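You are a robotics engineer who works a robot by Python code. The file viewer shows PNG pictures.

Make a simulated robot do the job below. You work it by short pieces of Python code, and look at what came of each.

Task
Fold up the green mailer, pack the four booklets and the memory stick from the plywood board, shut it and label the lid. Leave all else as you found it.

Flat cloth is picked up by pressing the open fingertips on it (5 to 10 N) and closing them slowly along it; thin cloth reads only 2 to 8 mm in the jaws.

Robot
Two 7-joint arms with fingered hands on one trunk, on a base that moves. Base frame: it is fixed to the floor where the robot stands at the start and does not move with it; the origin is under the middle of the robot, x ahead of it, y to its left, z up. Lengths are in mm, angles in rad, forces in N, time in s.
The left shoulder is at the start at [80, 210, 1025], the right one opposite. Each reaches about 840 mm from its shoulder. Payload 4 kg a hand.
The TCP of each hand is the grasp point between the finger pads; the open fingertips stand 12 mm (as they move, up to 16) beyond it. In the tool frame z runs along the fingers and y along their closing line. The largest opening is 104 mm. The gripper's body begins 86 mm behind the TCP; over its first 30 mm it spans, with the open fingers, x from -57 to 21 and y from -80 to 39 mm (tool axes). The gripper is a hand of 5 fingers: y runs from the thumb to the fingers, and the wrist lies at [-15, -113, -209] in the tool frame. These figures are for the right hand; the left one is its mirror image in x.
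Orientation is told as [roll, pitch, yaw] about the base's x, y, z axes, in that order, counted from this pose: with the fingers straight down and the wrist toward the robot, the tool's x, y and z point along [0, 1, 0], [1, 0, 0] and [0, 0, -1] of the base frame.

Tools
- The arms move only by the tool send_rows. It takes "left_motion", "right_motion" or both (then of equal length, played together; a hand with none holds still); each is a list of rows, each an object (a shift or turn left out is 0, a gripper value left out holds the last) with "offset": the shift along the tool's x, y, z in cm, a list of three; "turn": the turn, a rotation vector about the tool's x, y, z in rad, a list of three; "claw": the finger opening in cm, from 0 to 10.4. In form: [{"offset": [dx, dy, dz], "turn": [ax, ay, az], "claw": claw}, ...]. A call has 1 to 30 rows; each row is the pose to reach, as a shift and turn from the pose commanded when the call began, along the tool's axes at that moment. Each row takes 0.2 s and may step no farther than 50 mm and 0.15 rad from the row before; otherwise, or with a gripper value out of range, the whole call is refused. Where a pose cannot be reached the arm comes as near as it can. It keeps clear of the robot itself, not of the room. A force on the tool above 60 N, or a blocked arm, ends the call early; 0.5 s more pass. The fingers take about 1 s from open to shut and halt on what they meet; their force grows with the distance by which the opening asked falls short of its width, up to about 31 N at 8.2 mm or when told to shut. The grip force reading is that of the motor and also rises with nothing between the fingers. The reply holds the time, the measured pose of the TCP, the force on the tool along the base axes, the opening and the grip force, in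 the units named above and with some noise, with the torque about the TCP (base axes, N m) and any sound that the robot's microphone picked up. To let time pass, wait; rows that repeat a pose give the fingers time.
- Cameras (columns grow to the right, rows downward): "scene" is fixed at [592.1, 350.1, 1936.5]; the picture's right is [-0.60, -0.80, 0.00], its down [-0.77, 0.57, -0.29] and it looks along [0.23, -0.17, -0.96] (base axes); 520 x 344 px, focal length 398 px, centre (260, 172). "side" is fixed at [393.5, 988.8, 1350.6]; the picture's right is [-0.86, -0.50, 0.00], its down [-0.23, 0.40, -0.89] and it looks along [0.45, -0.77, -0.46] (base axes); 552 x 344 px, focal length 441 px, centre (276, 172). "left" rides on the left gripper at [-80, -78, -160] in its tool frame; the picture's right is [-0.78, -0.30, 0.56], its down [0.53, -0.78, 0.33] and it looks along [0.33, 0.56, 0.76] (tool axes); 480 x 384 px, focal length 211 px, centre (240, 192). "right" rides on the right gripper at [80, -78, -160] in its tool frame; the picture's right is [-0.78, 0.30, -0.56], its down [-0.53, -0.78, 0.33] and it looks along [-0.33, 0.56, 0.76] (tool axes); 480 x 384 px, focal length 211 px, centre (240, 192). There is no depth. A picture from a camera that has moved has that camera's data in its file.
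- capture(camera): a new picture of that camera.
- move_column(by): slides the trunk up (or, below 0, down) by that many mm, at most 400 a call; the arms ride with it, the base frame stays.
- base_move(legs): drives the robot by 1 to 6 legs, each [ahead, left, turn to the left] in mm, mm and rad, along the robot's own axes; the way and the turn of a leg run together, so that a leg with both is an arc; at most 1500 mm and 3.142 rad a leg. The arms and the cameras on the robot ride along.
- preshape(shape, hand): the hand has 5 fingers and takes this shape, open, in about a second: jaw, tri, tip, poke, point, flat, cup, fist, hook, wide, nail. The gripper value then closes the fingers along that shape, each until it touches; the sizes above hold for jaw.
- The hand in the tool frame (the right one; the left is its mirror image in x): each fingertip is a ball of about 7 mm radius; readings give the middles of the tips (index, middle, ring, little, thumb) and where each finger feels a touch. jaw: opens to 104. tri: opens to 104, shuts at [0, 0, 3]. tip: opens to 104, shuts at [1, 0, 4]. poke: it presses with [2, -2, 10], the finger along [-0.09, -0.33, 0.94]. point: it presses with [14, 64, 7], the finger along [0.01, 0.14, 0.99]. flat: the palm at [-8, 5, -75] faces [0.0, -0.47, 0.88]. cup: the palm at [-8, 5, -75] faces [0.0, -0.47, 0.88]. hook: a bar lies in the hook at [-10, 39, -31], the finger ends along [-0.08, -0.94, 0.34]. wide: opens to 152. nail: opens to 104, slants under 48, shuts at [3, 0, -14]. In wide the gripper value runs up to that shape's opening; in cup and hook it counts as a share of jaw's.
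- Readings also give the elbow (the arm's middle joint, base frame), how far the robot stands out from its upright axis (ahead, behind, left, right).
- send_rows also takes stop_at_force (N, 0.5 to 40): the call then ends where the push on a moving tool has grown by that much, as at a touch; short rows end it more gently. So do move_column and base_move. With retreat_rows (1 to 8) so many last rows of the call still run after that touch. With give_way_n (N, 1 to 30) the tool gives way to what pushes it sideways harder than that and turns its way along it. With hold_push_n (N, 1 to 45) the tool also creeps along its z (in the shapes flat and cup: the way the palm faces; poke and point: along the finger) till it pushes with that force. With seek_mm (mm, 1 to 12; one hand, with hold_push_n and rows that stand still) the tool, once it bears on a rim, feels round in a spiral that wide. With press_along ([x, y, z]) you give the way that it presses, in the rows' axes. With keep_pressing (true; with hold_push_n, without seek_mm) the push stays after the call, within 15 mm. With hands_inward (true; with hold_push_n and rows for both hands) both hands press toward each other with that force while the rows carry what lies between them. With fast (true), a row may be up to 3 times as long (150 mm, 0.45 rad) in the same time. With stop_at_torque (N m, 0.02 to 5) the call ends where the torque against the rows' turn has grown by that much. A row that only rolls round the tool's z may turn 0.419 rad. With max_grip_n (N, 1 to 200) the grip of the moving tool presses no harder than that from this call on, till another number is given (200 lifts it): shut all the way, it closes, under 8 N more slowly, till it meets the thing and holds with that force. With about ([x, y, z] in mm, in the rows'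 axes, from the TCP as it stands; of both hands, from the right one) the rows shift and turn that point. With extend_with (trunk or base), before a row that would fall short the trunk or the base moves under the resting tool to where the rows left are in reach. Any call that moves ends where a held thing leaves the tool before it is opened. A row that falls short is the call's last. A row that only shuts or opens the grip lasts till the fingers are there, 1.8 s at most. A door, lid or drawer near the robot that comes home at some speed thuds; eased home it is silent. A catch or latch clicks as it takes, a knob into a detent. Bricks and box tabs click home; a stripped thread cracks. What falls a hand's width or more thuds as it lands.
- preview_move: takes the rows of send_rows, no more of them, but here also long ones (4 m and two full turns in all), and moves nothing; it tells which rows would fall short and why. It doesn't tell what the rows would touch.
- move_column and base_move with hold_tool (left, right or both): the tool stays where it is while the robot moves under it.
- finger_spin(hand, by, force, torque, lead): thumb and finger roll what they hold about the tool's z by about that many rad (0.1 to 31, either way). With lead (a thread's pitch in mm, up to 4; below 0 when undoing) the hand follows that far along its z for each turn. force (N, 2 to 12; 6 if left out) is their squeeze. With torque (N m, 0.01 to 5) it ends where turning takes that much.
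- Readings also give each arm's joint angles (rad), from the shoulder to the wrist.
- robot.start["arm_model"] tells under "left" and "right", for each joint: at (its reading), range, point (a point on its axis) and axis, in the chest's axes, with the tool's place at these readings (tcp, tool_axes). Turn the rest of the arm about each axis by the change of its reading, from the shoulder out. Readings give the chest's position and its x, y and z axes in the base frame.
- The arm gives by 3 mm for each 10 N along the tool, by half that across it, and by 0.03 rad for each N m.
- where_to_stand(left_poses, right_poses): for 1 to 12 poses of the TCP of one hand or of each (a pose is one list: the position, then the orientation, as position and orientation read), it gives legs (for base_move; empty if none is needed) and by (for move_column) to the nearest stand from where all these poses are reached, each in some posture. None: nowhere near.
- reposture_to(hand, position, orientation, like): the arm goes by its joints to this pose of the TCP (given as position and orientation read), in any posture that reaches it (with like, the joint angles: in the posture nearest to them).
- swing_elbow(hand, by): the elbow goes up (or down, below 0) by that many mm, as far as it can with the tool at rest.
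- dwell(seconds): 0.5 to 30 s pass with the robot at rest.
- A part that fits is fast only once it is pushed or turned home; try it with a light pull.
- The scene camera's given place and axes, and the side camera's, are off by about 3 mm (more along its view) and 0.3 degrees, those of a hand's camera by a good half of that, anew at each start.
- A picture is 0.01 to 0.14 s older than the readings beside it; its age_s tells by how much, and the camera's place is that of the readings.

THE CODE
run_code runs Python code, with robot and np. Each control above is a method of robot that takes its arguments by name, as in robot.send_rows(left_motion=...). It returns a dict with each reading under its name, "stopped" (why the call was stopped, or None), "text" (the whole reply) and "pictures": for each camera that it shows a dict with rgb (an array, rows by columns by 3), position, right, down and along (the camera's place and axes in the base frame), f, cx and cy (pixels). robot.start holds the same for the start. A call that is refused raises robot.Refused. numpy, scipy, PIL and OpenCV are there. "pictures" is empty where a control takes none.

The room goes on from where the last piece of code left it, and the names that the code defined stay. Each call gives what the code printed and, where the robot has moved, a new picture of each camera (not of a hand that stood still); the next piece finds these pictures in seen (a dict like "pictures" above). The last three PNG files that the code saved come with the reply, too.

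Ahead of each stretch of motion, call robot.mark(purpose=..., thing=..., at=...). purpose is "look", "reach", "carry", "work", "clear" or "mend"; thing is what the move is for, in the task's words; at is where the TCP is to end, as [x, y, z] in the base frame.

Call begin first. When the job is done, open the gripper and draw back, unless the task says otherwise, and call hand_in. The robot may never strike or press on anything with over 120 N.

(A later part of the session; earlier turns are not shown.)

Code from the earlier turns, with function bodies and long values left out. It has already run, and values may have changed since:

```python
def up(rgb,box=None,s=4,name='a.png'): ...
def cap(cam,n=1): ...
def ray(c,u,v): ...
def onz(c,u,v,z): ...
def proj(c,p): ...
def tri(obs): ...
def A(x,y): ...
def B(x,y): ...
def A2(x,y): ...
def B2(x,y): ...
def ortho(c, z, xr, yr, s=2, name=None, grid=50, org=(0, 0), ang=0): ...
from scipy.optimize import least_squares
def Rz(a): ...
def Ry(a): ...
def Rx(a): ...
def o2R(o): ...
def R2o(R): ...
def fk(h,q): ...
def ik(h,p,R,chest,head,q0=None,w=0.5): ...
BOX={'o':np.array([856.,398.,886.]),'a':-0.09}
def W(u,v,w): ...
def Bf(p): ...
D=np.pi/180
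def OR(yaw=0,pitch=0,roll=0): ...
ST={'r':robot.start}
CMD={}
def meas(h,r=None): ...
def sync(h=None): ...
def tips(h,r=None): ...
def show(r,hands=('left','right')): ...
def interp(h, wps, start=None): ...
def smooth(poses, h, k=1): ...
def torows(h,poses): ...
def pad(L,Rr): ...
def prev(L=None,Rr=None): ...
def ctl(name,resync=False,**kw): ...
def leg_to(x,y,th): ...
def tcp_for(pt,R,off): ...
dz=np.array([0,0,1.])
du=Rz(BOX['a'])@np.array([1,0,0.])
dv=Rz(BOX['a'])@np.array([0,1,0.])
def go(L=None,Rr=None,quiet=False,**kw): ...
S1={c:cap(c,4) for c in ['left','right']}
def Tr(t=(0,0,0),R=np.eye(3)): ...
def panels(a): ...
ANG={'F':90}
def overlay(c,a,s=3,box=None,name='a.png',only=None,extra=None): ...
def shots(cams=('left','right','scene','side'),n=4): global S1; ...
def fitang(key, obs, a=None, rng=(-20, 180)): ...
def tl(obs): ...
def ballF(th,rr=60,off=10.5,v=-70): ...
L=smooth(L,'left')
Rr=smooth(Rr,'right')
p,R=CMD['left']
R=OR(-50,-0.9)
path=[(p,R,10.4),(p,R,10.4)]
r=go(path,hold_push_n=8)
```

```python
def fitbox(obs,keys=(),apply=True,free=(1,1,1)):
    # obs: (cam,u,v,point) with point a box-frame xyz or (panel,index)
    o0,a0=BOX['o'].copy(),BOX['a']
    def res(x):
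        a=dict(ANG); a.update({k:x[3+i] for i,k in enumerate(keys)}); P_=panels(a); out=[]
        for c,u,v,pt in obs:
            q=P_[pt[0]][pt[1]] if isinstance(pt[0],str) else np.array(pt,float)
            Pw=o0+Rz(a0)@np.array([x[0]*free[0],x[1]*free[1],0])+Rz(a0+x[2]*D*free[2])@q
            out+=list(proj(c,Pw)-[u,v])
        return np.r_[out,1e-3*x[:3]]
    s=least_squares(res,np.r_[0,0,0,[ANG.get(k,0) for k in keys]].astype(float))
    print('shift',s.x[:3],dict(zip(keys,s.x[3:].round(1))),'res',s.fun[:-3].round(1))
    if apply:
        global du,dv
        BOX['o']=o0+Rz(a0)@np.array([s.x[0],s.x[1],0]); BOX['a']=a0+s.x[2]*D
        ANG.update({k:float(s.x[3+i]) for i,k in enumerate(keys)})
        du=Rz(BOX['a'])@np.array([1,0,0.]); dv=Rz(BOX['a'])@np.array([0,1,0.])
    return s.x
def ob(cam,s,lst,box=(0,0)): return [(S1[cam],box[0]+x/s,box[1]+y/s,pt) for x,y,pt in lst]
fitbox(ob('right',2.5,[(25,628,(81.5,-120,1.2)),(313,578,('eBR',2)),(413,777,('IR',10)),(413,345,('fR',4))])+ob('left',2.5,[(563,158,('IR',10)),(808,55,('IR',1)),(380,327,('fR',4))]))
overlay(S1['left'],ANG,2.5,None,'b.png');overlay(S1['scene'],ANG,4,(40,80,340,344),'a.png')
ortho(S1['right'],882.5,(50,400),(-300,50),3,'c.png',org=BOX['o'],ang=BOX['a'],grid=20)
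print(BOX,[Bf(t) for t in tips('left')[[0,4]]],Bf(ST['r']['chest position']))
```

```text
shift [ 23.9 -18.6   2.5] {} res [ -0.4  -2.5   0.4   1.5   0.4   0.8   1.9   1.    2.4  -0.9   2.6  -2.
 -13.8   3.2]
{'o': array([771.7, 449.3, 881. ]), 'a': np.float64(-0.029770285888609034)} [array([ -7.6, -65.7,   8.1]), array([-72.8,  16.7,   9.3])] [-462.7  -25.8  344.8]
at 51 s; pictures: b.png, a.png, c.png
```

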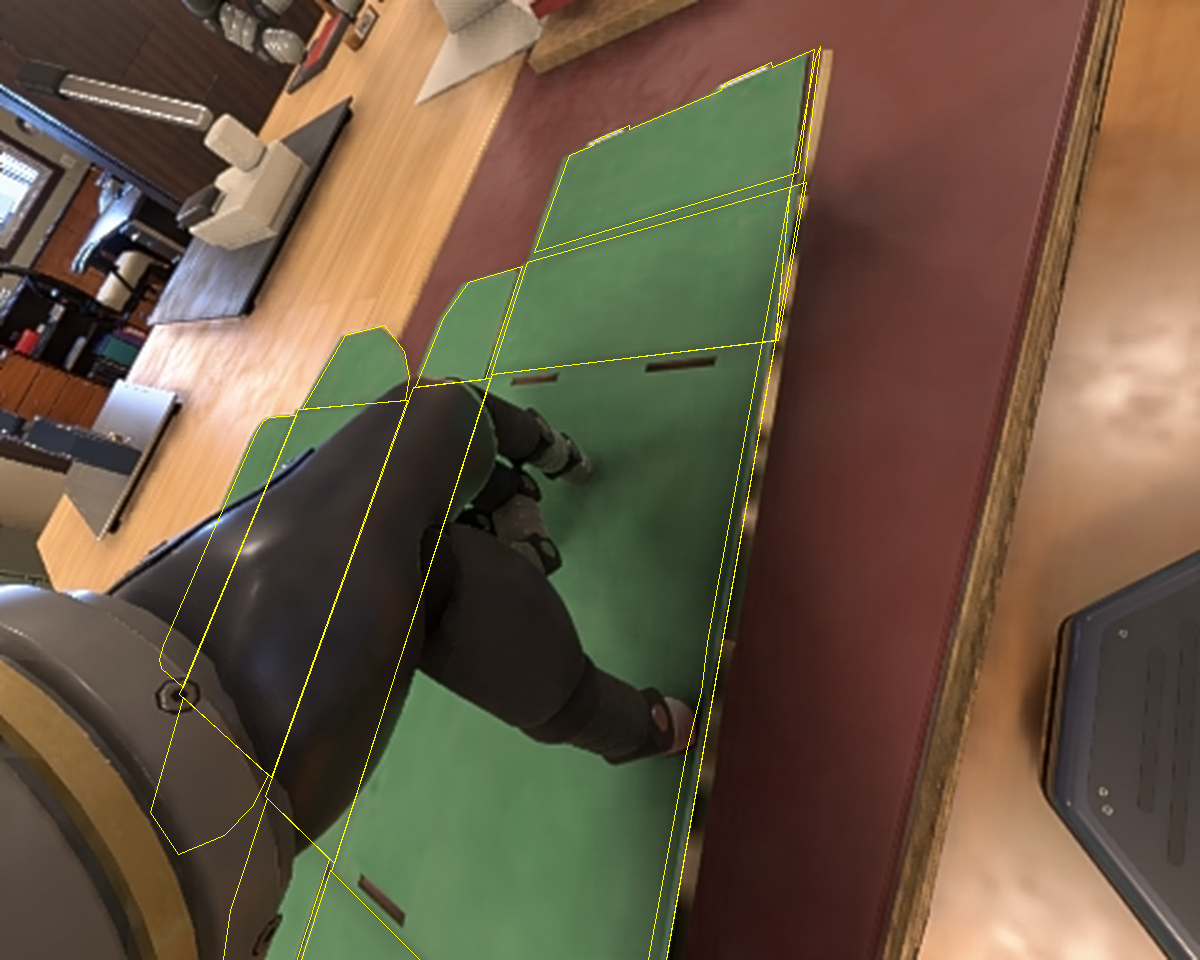

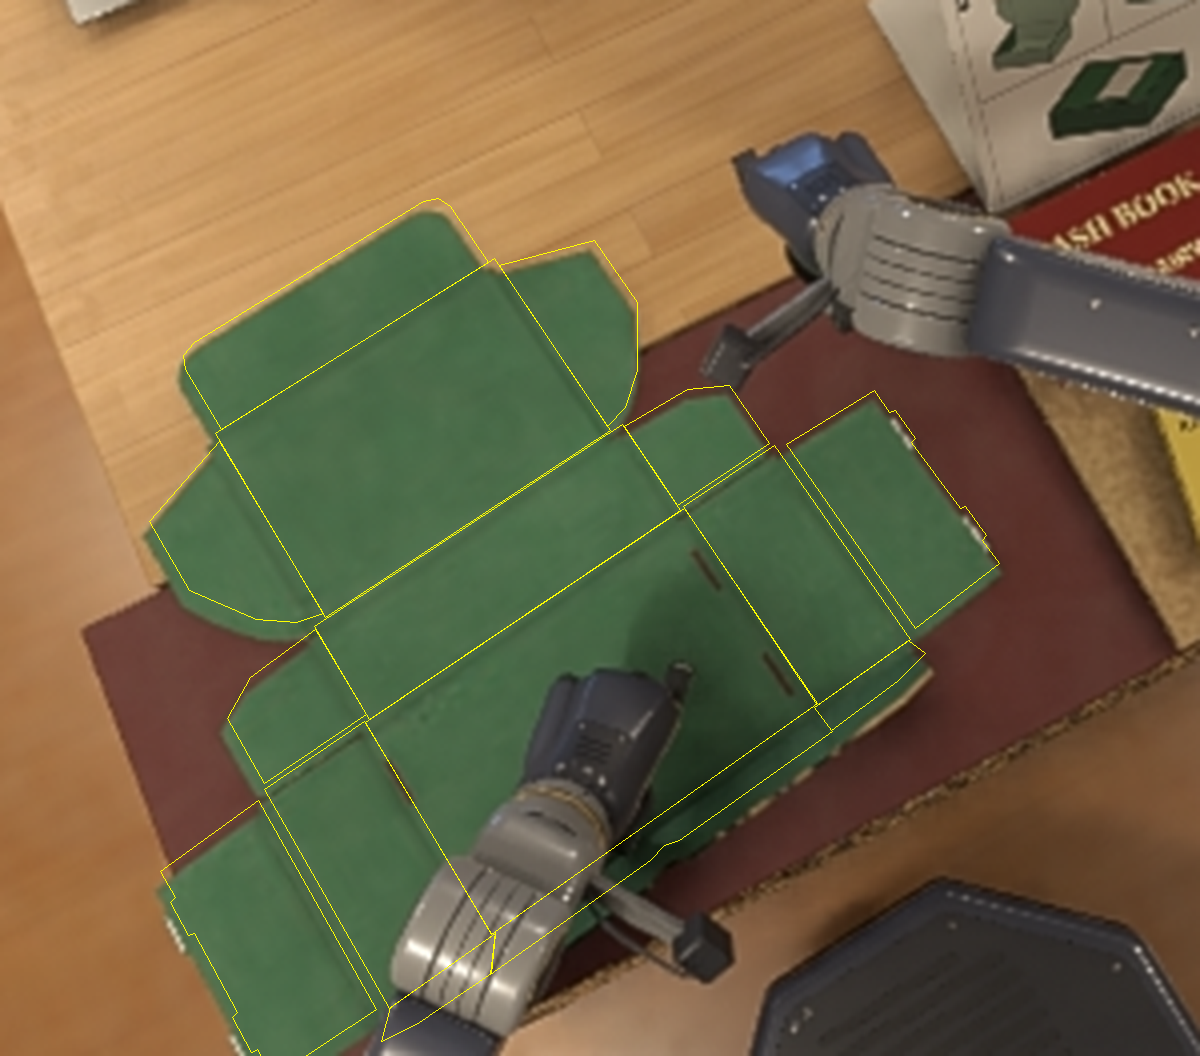

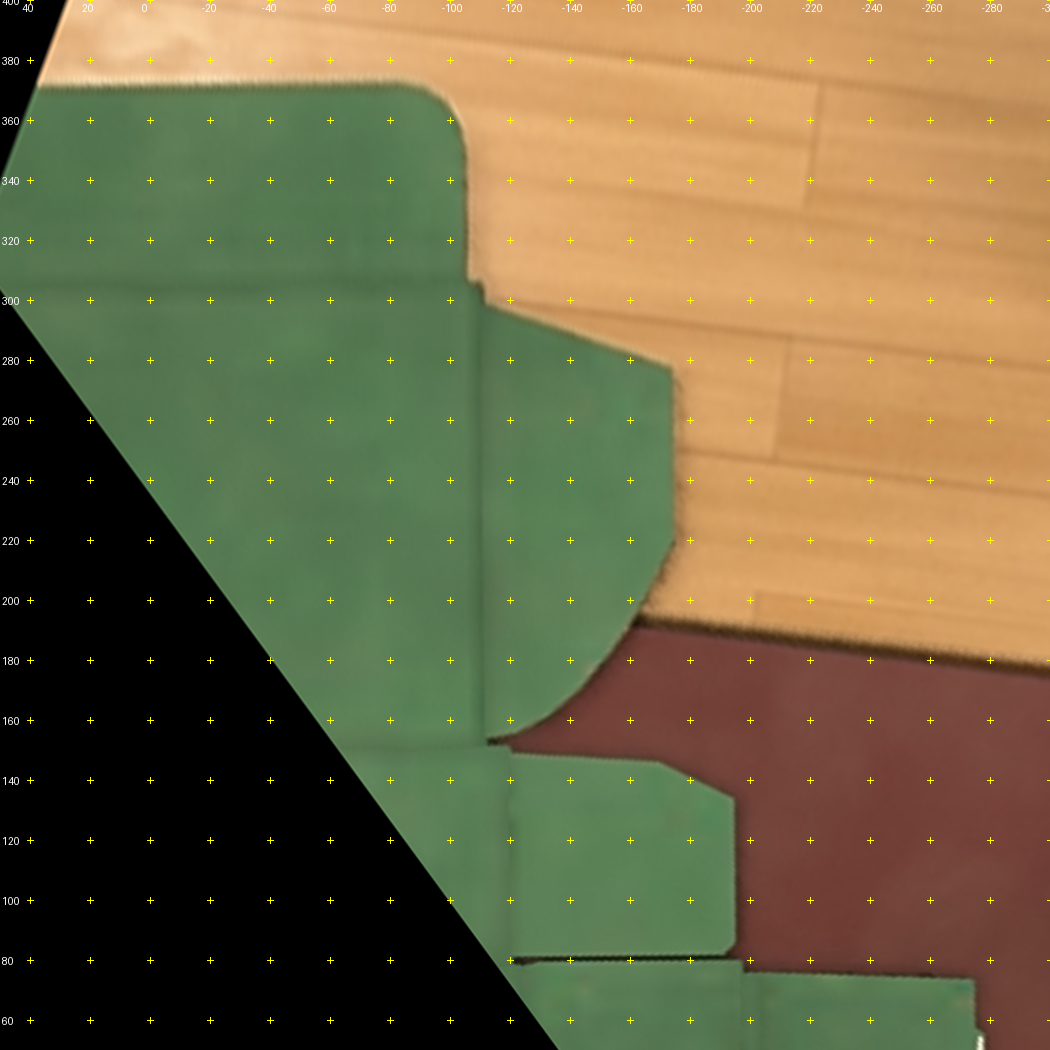

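```python
fitbox(ob('right',2.5,[(25,628,(81.5,-120,1.2)),(313,578,('eBR',2)),(413,777,('IR',10)),(413,345,('fR',4))])+ob('left',2.5,[(563,158,('IR',10)),(808,55,('IR',1))]))
p,R=CMD['left']
robot.mark(purpose='carry',thing='green mailer',at=(p-35*du+30*dv).tolist())
path=[(p+(-35*du+30*dv)*s,R,10.4) for s in [0.05,0.2,0.45,0.7,0.9,1,1]]
r=go(path,hold_push_n=4)
BOX['o']=W(-35,20,0)
shots(('left','right','scene'),3)
overlay(S1['left'],ANG,2.5,None,'b.png');overlay(S1['right'],ANG,2.5,None,'c.png');overlay(S1['side'] if 'side' in S1 else cap('side',3),ANG,3,(0,100,400,344),'a.png')
```

```text
shift [-1.7 -0.6  0.7] {} res [-1.1 -2.5 -0.1  0.5  0.8 -1.   0.3 -0.3  1.5 -0.3  1.1 -2.3]
t 53.3 stopped: None
  left box [-72.    5.5  11. ] ypr [-53.5  -0.5  -0.3] F [ 2.4 -1.1  5.4] w 84.3 g 0.1 lag [ 1.4  0.8 -1.6]
  > left_touch: [[-1.7, 53.4, 10.3], -, -, -, [-2.8, -57.8, 9.2]]
  > left joints allow a turn about the tool's z of: [3.491, -1.396]
at 55 s; pictures: scene, left, side, b.png, c.png, a.png
```

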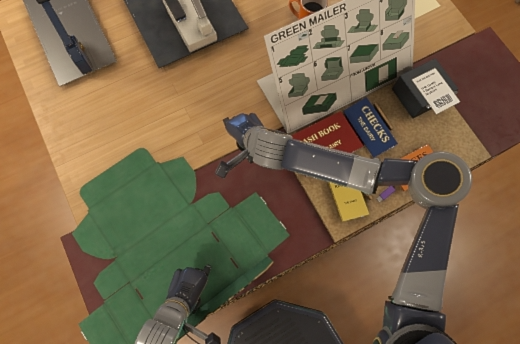

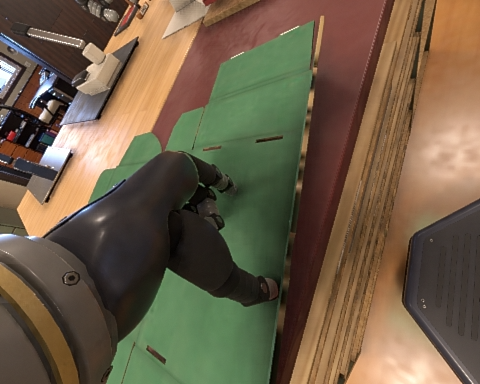

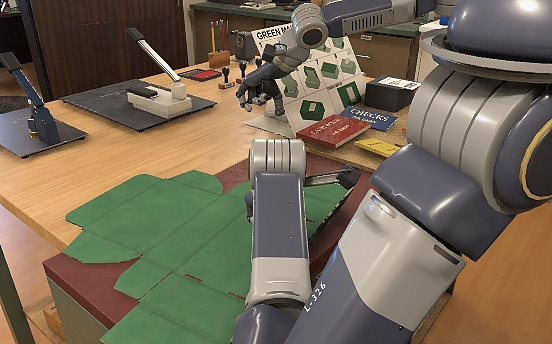

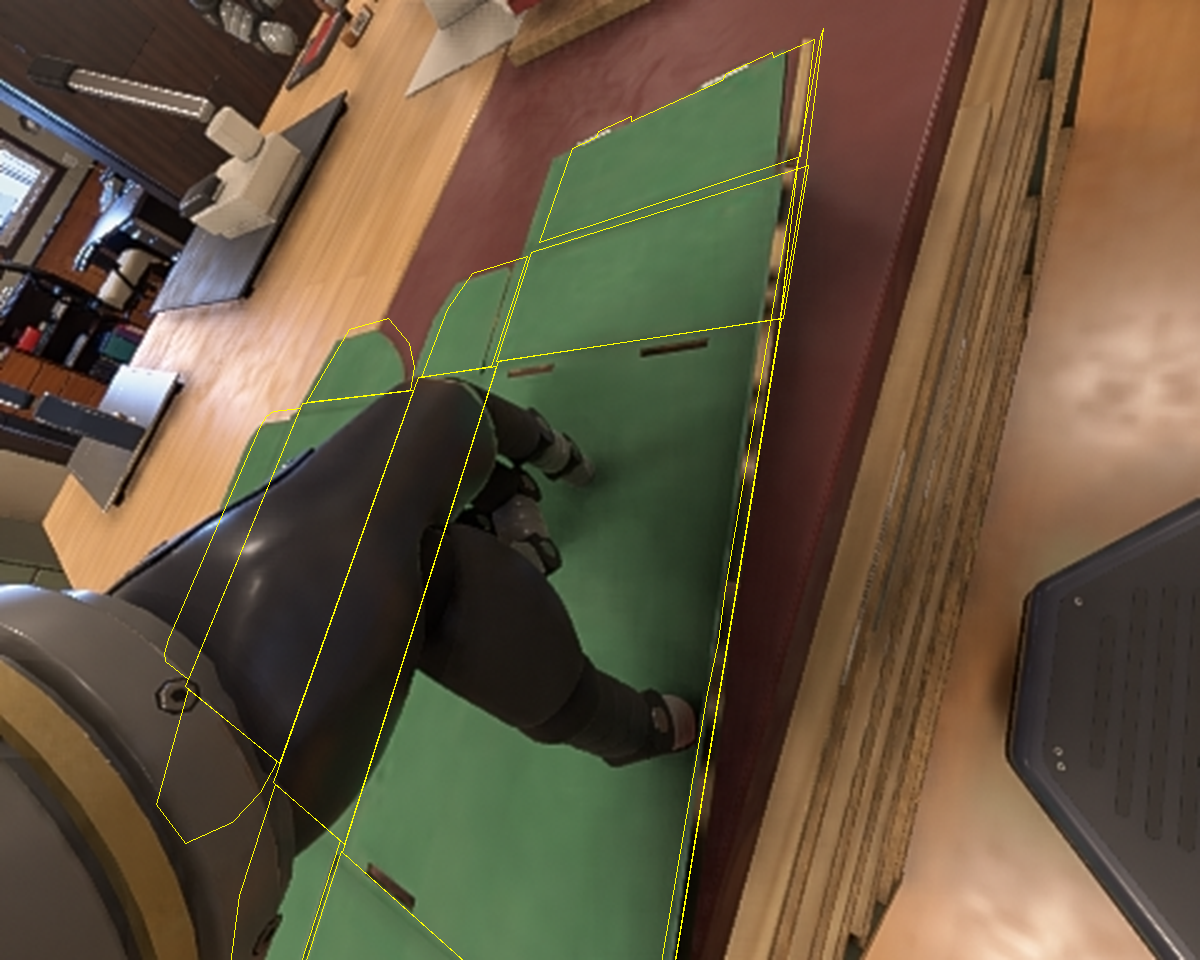

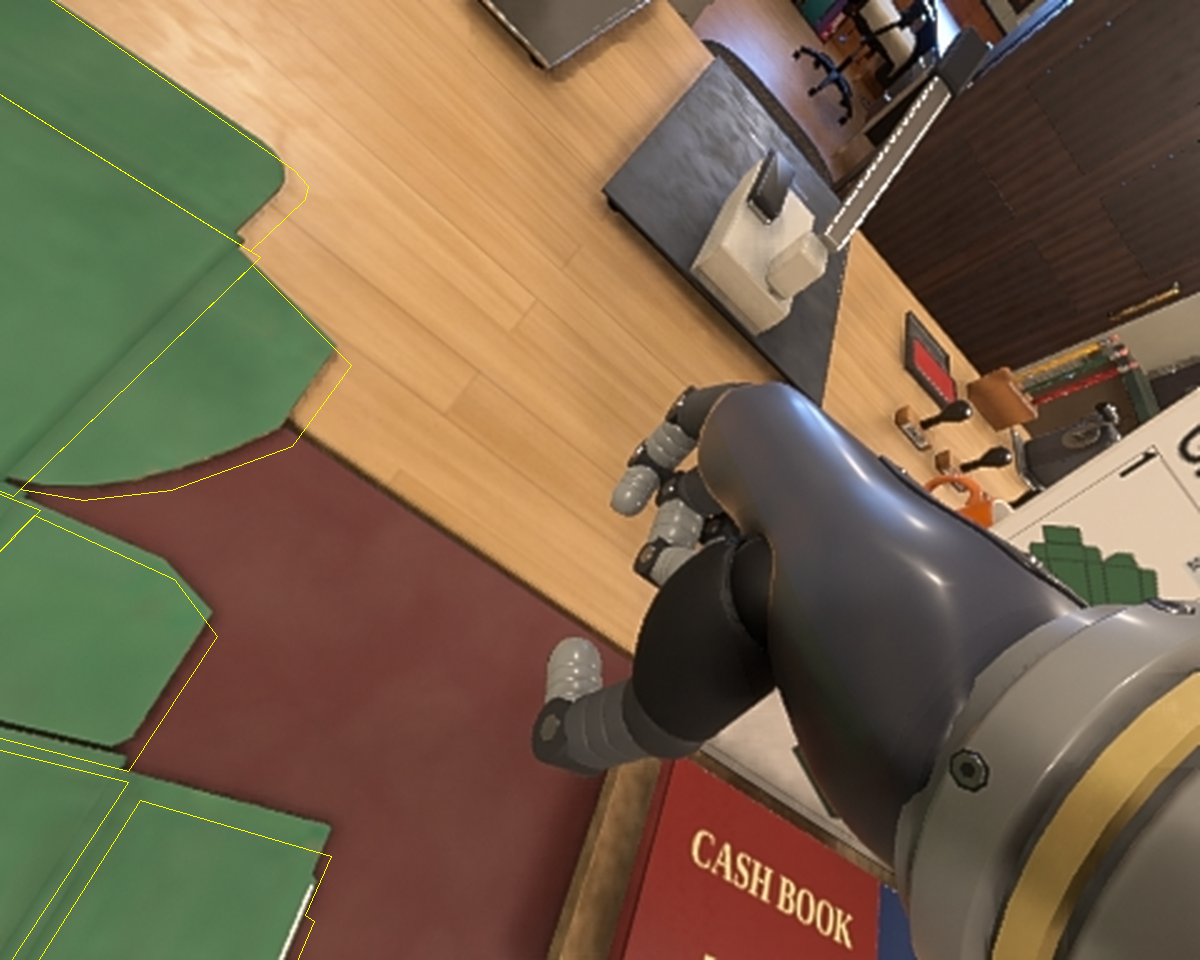

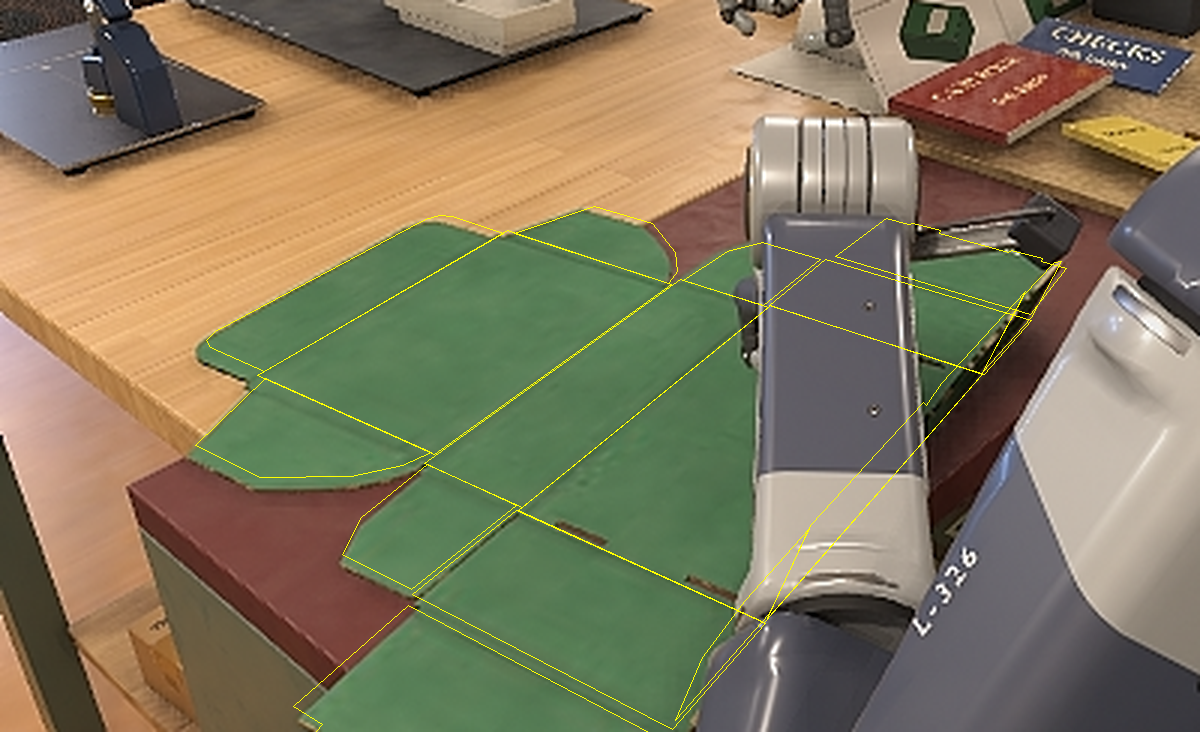

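```python
fitbox(ob('right',2.5,[(211,611,('eBR',2)),(331,828,('IR',10)),(337,350,('fR',4)),(287,426,('fR',3))])+ob('left',2.5,[(552,158,('IR',10)),(786,53,('IR',1)),(366,863,(60,118,1.2))]))
print(BOX,[Bf(t) for t in tips('left')[[0,4]]],Bf(ST['r']['chest position']))
robot.mark(purpose='work',thing='green mailer, hold the base',at=meas('left')[0].tolist())
p,R=CMD['left']
r=go([(p+du*1.5,R,10.4)]*3,hold_push_n=20,keep_pressing=True)
IN=np.array([4.7,25.1,-6.0])
R=OR(10,5); nrm=np.array([0.947,-0.32,0])
e=np.array([285.6,-150,0])
robot.mark(purpose='reach',thing='green mailer, lid and back wall',at=tcp_for(W(*(e+nrm*7)),R,IN).tolist())
print(Bf(CMD['right'][0]))
Rr=smooth(interp('right',[(tcp_for(W(*(e+nrm*7+[-5,-15,45])),R,IN),R,4.5,5),(tcp_for(W(*(e+nrm*7+[0,0,14])),R,IN),R,4.5,2),(tcp_for(W(*(e+nrm*7+[0,0,7])),R,IN),R,4.5,2)]),'right')
prev(None,Rr)
r=go(None,Rr)
shots(('left','right'),3)
ortho(S1['right'],883,(150,380),(-230,0),4,'c.png',org=BOX['o'],ang=BOX['a'],grid=10)
print(r['right_fingertips'],[Bf(t) for t in tips('right')[[0,4]]],r['right_joint angles'])
```

```text
shift [3.9 3.  1.3] {} res [ 1.7  0.2  0.8 -1.4  2.1 -1.6 -0.9 -0.   2.4  0.6  2.2 -0.6 -0.6  2.7]
{'o': array([739.2, 472.3, 881. ]), 'a': np.float64(0.0055143620829802426)} [array([-13.3, -58.2,   7.1]), array([-72.8,  25.2,   7.7])] [-430.5  -31.9  345.3]
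t 55.6 stopped: None
  left box [-40.9 -17.5  11.4] ypr [-54.9  -0.7  -0.4] F [-0.8  0.1 21.9] w 84.7 g 0.0 lag [ 2.5  1.6 -6.6]
  > left_mean force: [-0.54, 0.09, 18.5]
  > left_still pressing with: 20
  > left_touch: [[-2.7, 54.2, 10.0], -, -, -, [-0.2, -60.3, 9.6]]
  > right_mean force: [0.08, -0.32, 0.09]
  > left joints allow a turn about the tool's z of: [3.491, -1.396]
[ 171.9 -298.5  110. ]
every row is in reach
right fingertips at the last pose, as now bent (base frame): [[1039.0, 319.0, 896.0], [1009.0, 303.0, 933.0], [1009.0, 287.0, 941.0], [1011.0, 275.0, 948.0], [976.0, 307.0, 901.0]]
t 58.0 stopped: None
  right box [ 268.  -160.6    4.9] ypr [9.7 4.9 0. ] F [ 0.3 -0.3 -0.9] w 43.6 g 0.0 lag [-0.1 -0.7 -1.7]
  > left_still pressing with: 20
  > left_touch: [[-2.9, 55.4, 9.7], -, -, -, [0.3, -59.4, 9.5]]
  > right joints allow a turn about the tool's z of: [0.873, -0.524]
[[0.7, 30.8, -13.9], [-9.3, -3.9, -47.6], [-25.5, -7.0, -55.2], [-36.4, -7.5, -62.8], [2.2, -30.1, -14.5]] [array([ 299.3, -154.6,   16.1]), array([ 239.3, -163.3,   21.9])] [0.07, 1.398, -1.733, 0.55, 1.457, -0.796, 0.295]
at 58 s; pictures: scene, right, side, c.png
```

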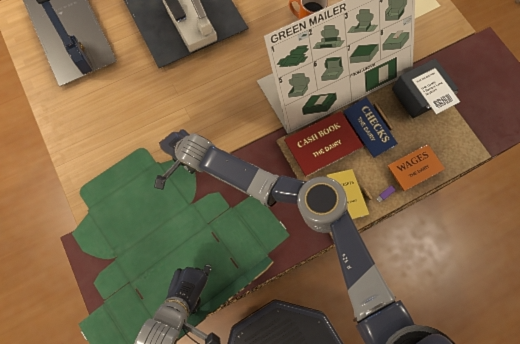

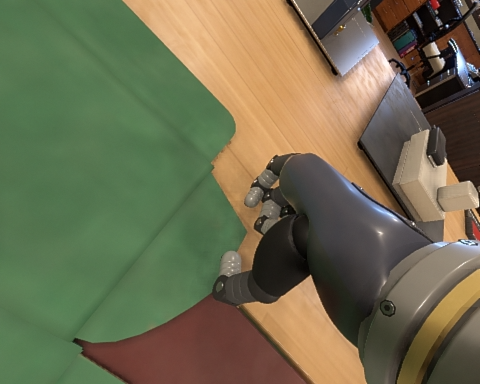

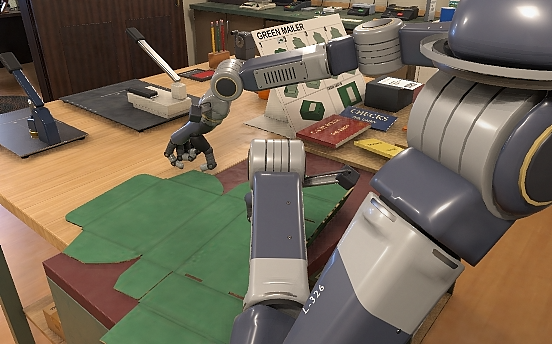

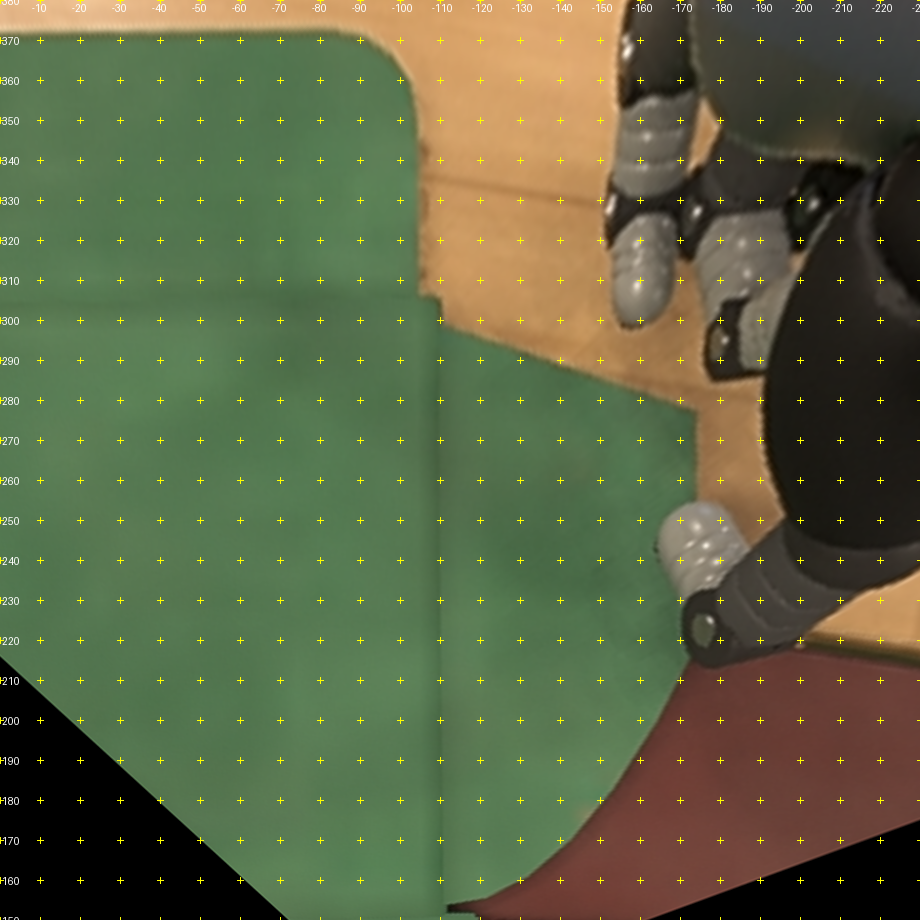

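```python
p,R=CMD['right']; nw=Rz(BOX['a'])@nrm
r=go(None,interp('right',[(p-nw*3-dz*6,R,None,2),(None,None,None,3)]),hold_push_n=4)
import re
def touch(h,r=None):
    r=r or ST['r']; t=r.get(h+'_touch'); return t
print(touch('right'),r['right_fingertips'],[Bf(t) for t in tips('right')[[0,4]]])
```

```text
t 61.9 stopped: None
  right box [ 264.9 -160.5   -6.3] ypr [ 9.7  4.6 -0.2] F [1.9 0.5 3.6] w 44.4 g 0.0 lag [-0.2  0.1 -1.1]
  > left_mean force: [-0.4, -0.19, 20.2]
  > left_still pressing with: 20
  > left_touch: [[-3.0, 55.1, 9.7], -, -, -, [0.3, -58.9, 8.8]]
  > right_mean force: [0.48, 0.15, 2.89]
  > right_touch: [[4.8, 25.6, -6.6], -, -, -, -]
  > right joints allow a turn about the tool's z of: [0.873, -0.524]
[[4.8, 25.6, -6.6], None, None, None, None] [[0.6, 29.1, -15.7], [-9.3, -3.9, -47.6], [-25.5, -7.0, -55.2], [-36.4, -7.5, -62.8], [0.6, -29.7, -14.2]] [array([ 294.6, -154.8,    7. ]), array([ 236.7, -164.7,   10.3])]
at 62 s; pictures: scene, right, side
```

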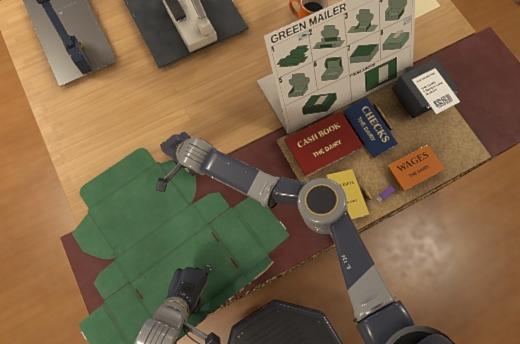

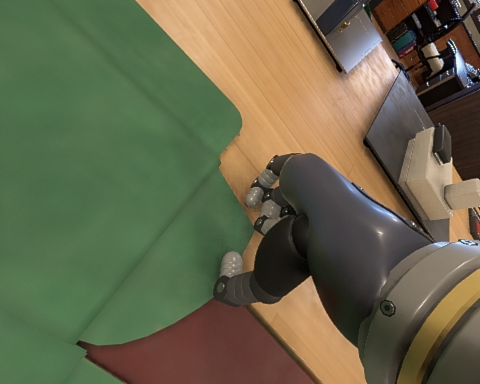

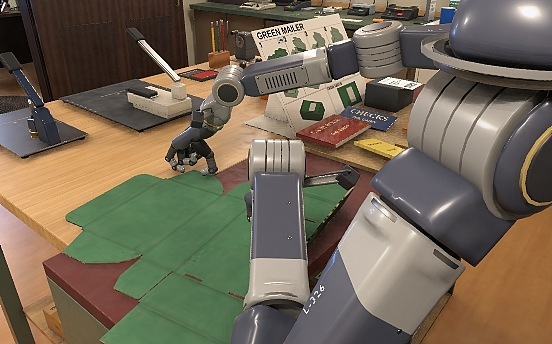

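```python
IN=np.array([4.8,25.6,-6.6])
robot.mark(purpose='work',thing='green mailer, back wall',at=W(254,-157,-6).tolist())
p,R=CMD['right']; n0=p+R@IN; print(Bf(n0)); R=OR(10,6.5)
r=go(None,interp('right',[(tcp_for(n0-nw*10,R,IN),R,None,6),(None,None,None,2)]),hold_push_n=4)
print(touch('right'),r['right_fingertips'],[Bf(t) for t in tips('right')[[0,4]]],Bf(meas('right')[0]+meas('right')[1]@IN))
shots(('right',),4)
up(S1['right']['rgb'],(200,150,300,250),9,'a.png')
```

```text
[ 289.5 -151.2   -3.1]
t 64.1 stopped: None
  right box [ 257.7 -157.7   -3.3] ypr [ 9.5  5.9 -0.1] F [ 5.1 -1.1  3. ] w 46.7 g 0.1 lag [-2.3  0.5 -0.8]
  > left_mean force: [-0.99, -0.1, 20.25]
  > left_still pressing with: 20
  > left_touch: [[-3.5, 54.4, 11.0], -, -, -, [0.1, -60.5, 9.0]]
  > right_mean force: [4.18, -0.88, 3.68]
  > right_touch: [[4.4, 28.9, -6.3], -, -, -, -]
  > right joints allow a turn about the tool's z of: [0.873, -0.524]
[[4.4, 28.9, -6.3], None, None, None, None] [[0.7, 31.9, -13.0], [-9.3, -3.9, -47.6], [-25.5, -7.0, -55.2], [-36.4, -7.5, -62.8], [0.6, -29.7, -14.2]] [array([ 290.2, -151.5,    6.4]), array([ 229.9, -161.7,   13.9])] [ 282.7 -148.6    0.6]
at 64 s; pictures: scene, right, side, a.png
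```

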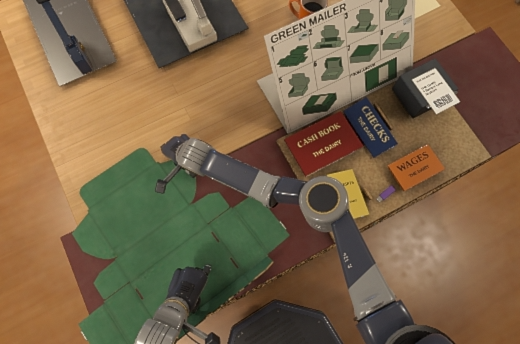

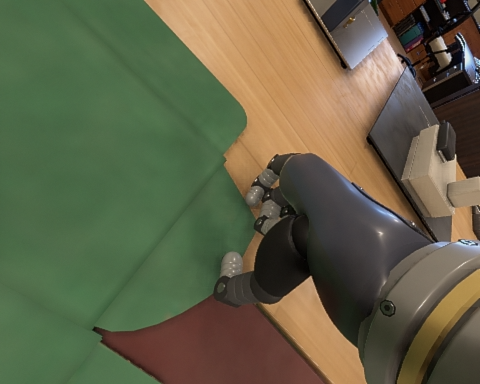

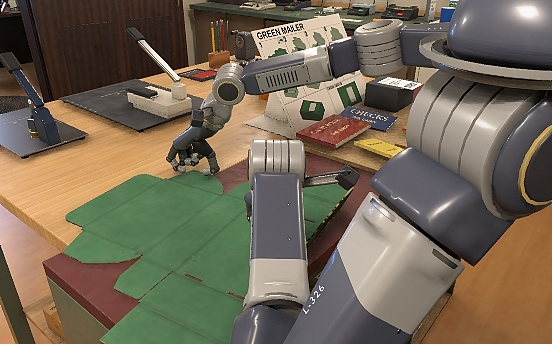

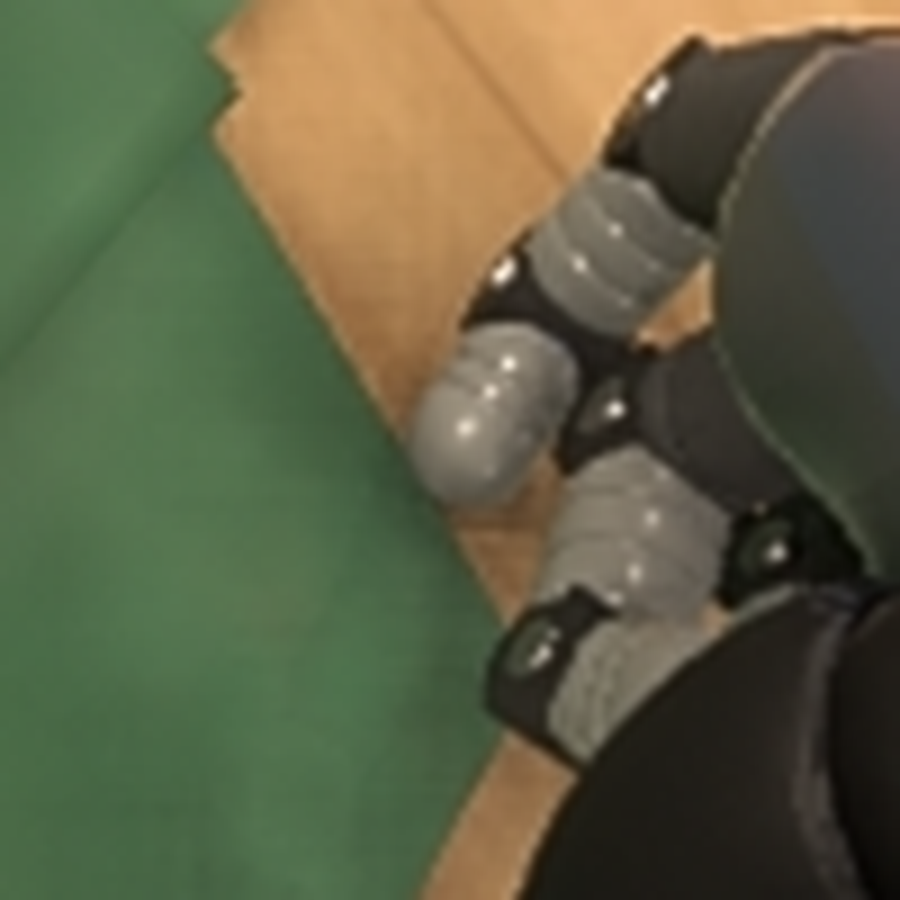

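```python
p,R=CMD['right']
r=go(None,interp('right',[(p-nw*2.5,R,None,3)]),hold_push_n=4)
p,R=CMD['right']; n0=Bf(p+R@IN); print(n0); rB=n0[0]-79
path=[]
for th in [0.4,0.9,1.6,2.6,4,5.5,7]:
    path.append((tcp_for(W(79+rB*np.cos(th*D),n0[1],n0[2]+rB*np.sin(th*D)),R,IN),R,4.5))
path+=[path[-1]]*2
r=go(None,path)
shots(('right',),4)
up(S1['right']['rgb'],(200,150,300,250),9,'a.png')
```

```text
t 67.4 stopped: None
  right box [ 257.5 -159.4   -4.3] ypr [ 9.3  6.  -0.2] F [10.1 -1.1  0.4] w 45.5 g 0.0 lag [-4.5  3.  -0. ]
  > left_still pressing with: 20
  > left_touch: [[-2.7, 53.8, 11.2], -, -, -, [0.2, -59.3, 9.1]]
  > right_touch: [[4.1, 27.8, -6.8], -, -, -, -]
  > right joints allow a turn about the tool's z of: [0.873, -0.524]
[ 277.9 -147.1   -0.7]
t 69.3 stopped: None
  right box [ 253.9 -160.3   19.1] ypr [ 9.3  6.  -0.2] F [12.3 -2.1  1.1] w 44.8 g 0.1 lag [-2.4  3.9  0.8]
  > left_mean force: [-4.24, 1.45, 21.38]
  > left_still pressing with: 20
  > left_touch: [[-4.1, 54.5, 10.8], -, -, -, [1.0, -60.5, 9.1]]
  > right_mean force: [12.12, -3.2, 0.58]
  > right_touch: [[3.9, 27.6, -5.5], -, -, -, -]
  > right joints allow a turn about the tool's z of: [1.047, -0.698]
at 70 s; pictures: scene, right, side, a.png
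```

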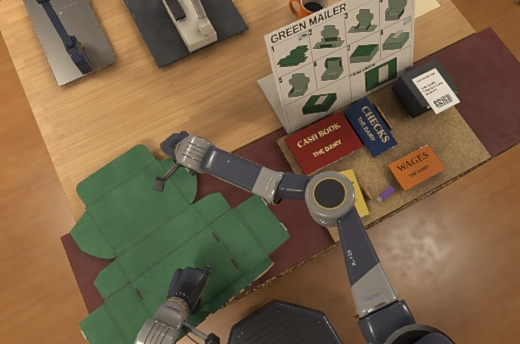

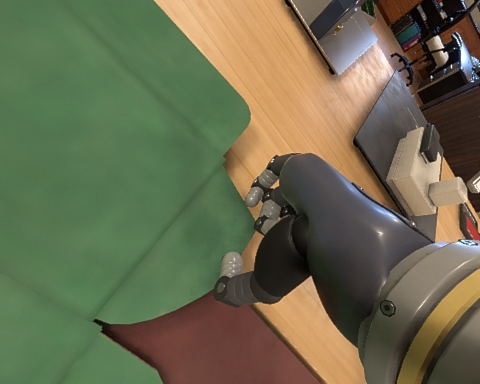

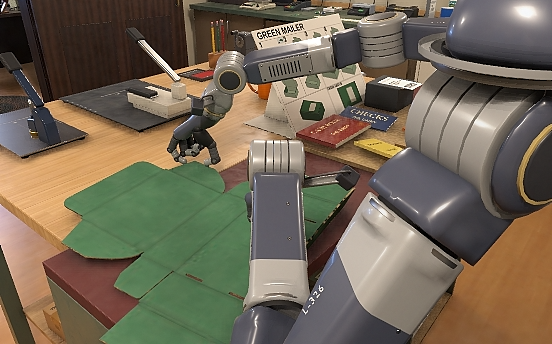

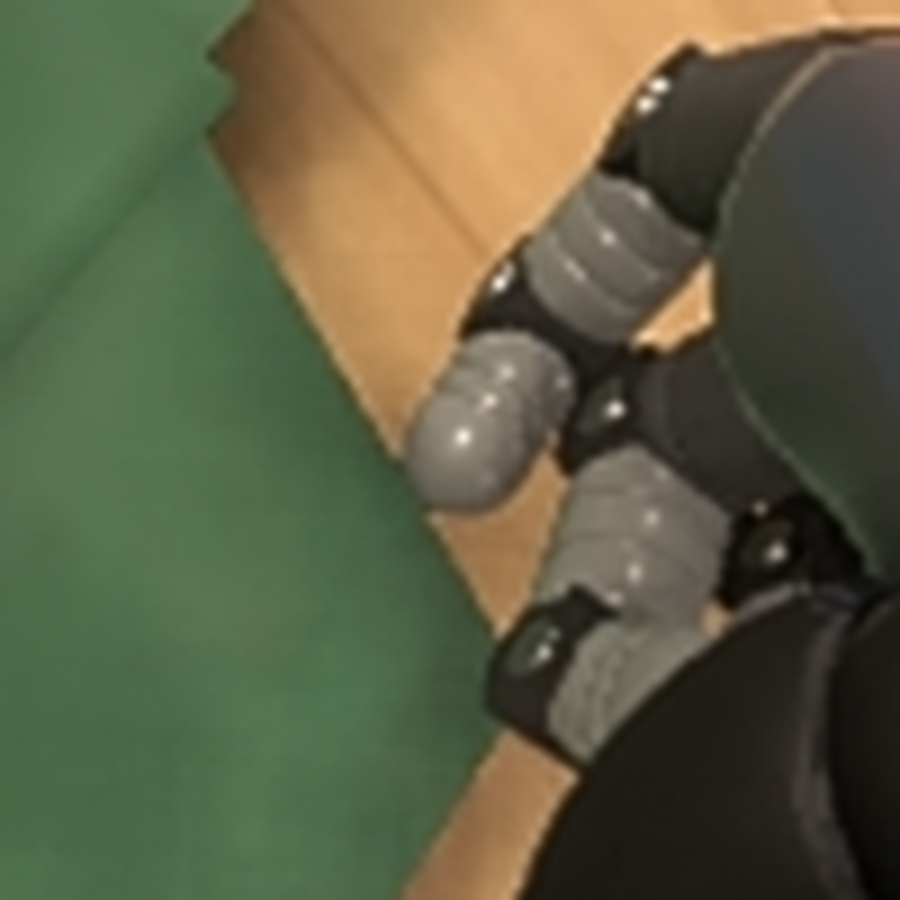

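```python
def Bpt(th,rr,v,off=0): return W(79+rr*np.cos(th*D)+off*np.sin(th*D),v,1.2+rr*np.sin(th*D)-off*np.cos(th*D))
vB=-149.5
path=[]
for th in [9,12,16,21,27,33,39,45,51,56,60]:
    rr=np.interp(th,[7,20,60],[rB,rB+1.3,rB+1.8]); R=OR(10,np.interp(th,[7,60],[6.5,14]))
    path.append((tcp_for(Bpt(th,rr,np.interp(th,[7,30],[n0[1],vB]),1.9),R,IN),R,4.5))
path+=[path[-1]]*2
prev(None,path)
r=go(None,path)
print(Bf(meas('right')[0]+meas('right')[1]@IN),r['right_fingertips'][0],r['right_joint angles'])
shots(('left','right','side'),2)
ANG['B']=60
overlay(S1['side'],ANG,2.5,(0,40,400,344),'a.png');overlay(S1['left'],ANG,2,None,'b.png')
```

```text
every row is in reach
right fingertips at the last pose, as now bent (base frame): [[926.0, 321.0, 1057.0], [903.0, 307.0, 1098.0], [905.0, 291.0, 1106.0], [908.0, 281.0, 1113.0], [869.0, 311.0, 1073.0]]
t 75.4 stopped: None
  right box [ 154.7 -158.   169. ] ypr [ 9.6 13.6  0. ] F [-0.5 -0.4  0.1] w 44.6 g 0.0 lag [ 1.1 -0.8  4.9]
  > left_mean force: [-2.04, 0.2, 20.69]
  > left_still pressing with: 20
  > left_touch: [[-3.1, 54.8, 9.5], -, -, -, [0.5, -60.6, 9.3]]
  > right_mean force: [0.14, 0.0, -0.02]
  > right joints allow a turn about the tool's z of: [1.571, -1.396]
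[ 179.9 -148.9  169.4] [2.1, 29.2, -14.2] [0.34, 1.766, -1.644, 1.157, 1.559, -1.234, 0.576]
at 76 s; pictures: scene, right, side, a.png, b.png
```

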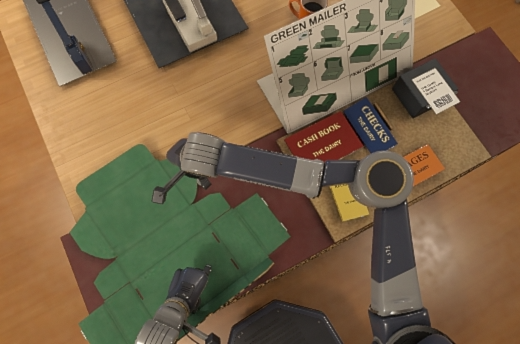

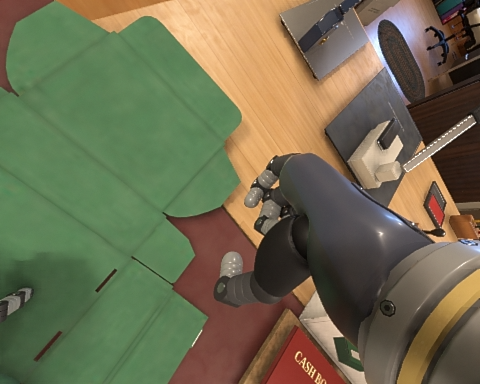

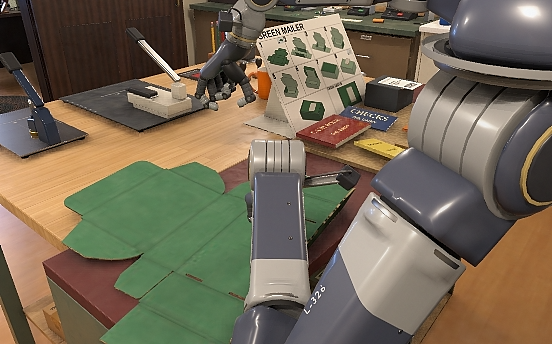

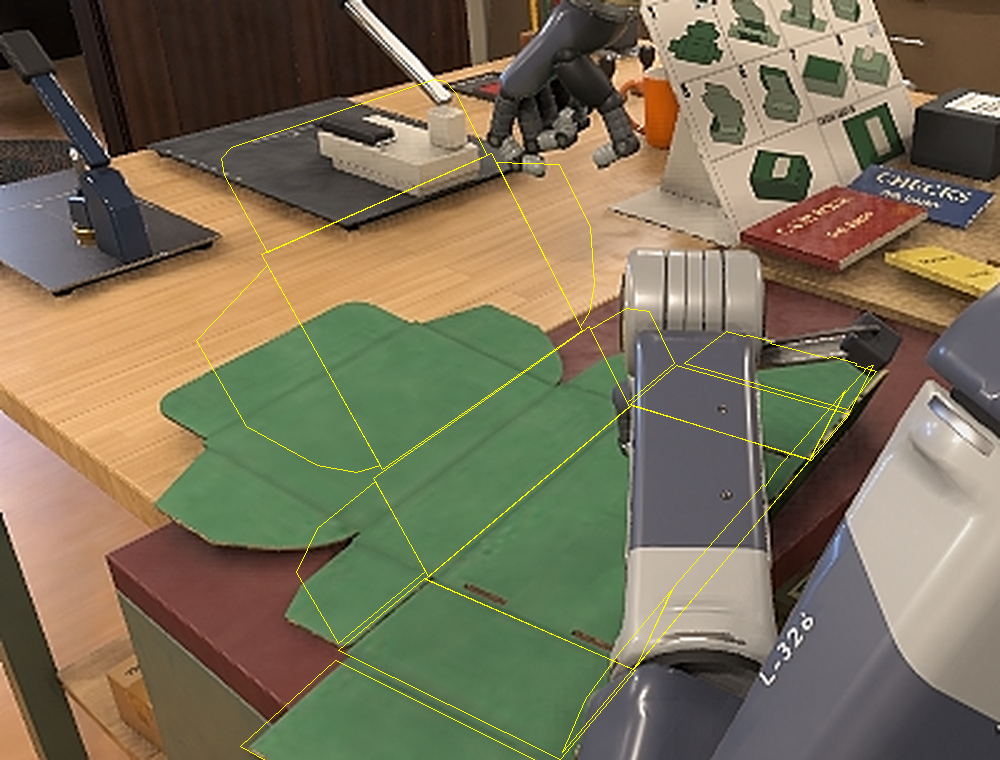

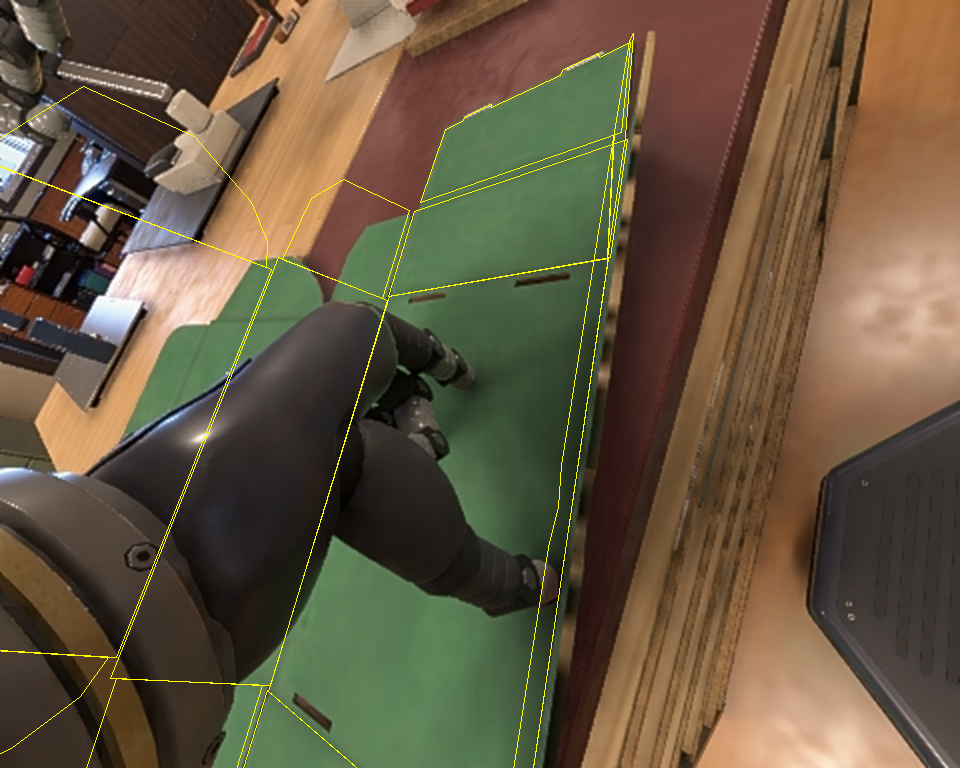

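```python
shots(('right','side'),5)
ANG.update(B=7,fR=10)
overlay(S1['right'],ANG,4,(0,0,300,384),'a.png');overlay(S1['side'],ANG,5,(40,140,280,300),'b.png')
```

```text
at 78 s; pictures: a.png, b.png
```

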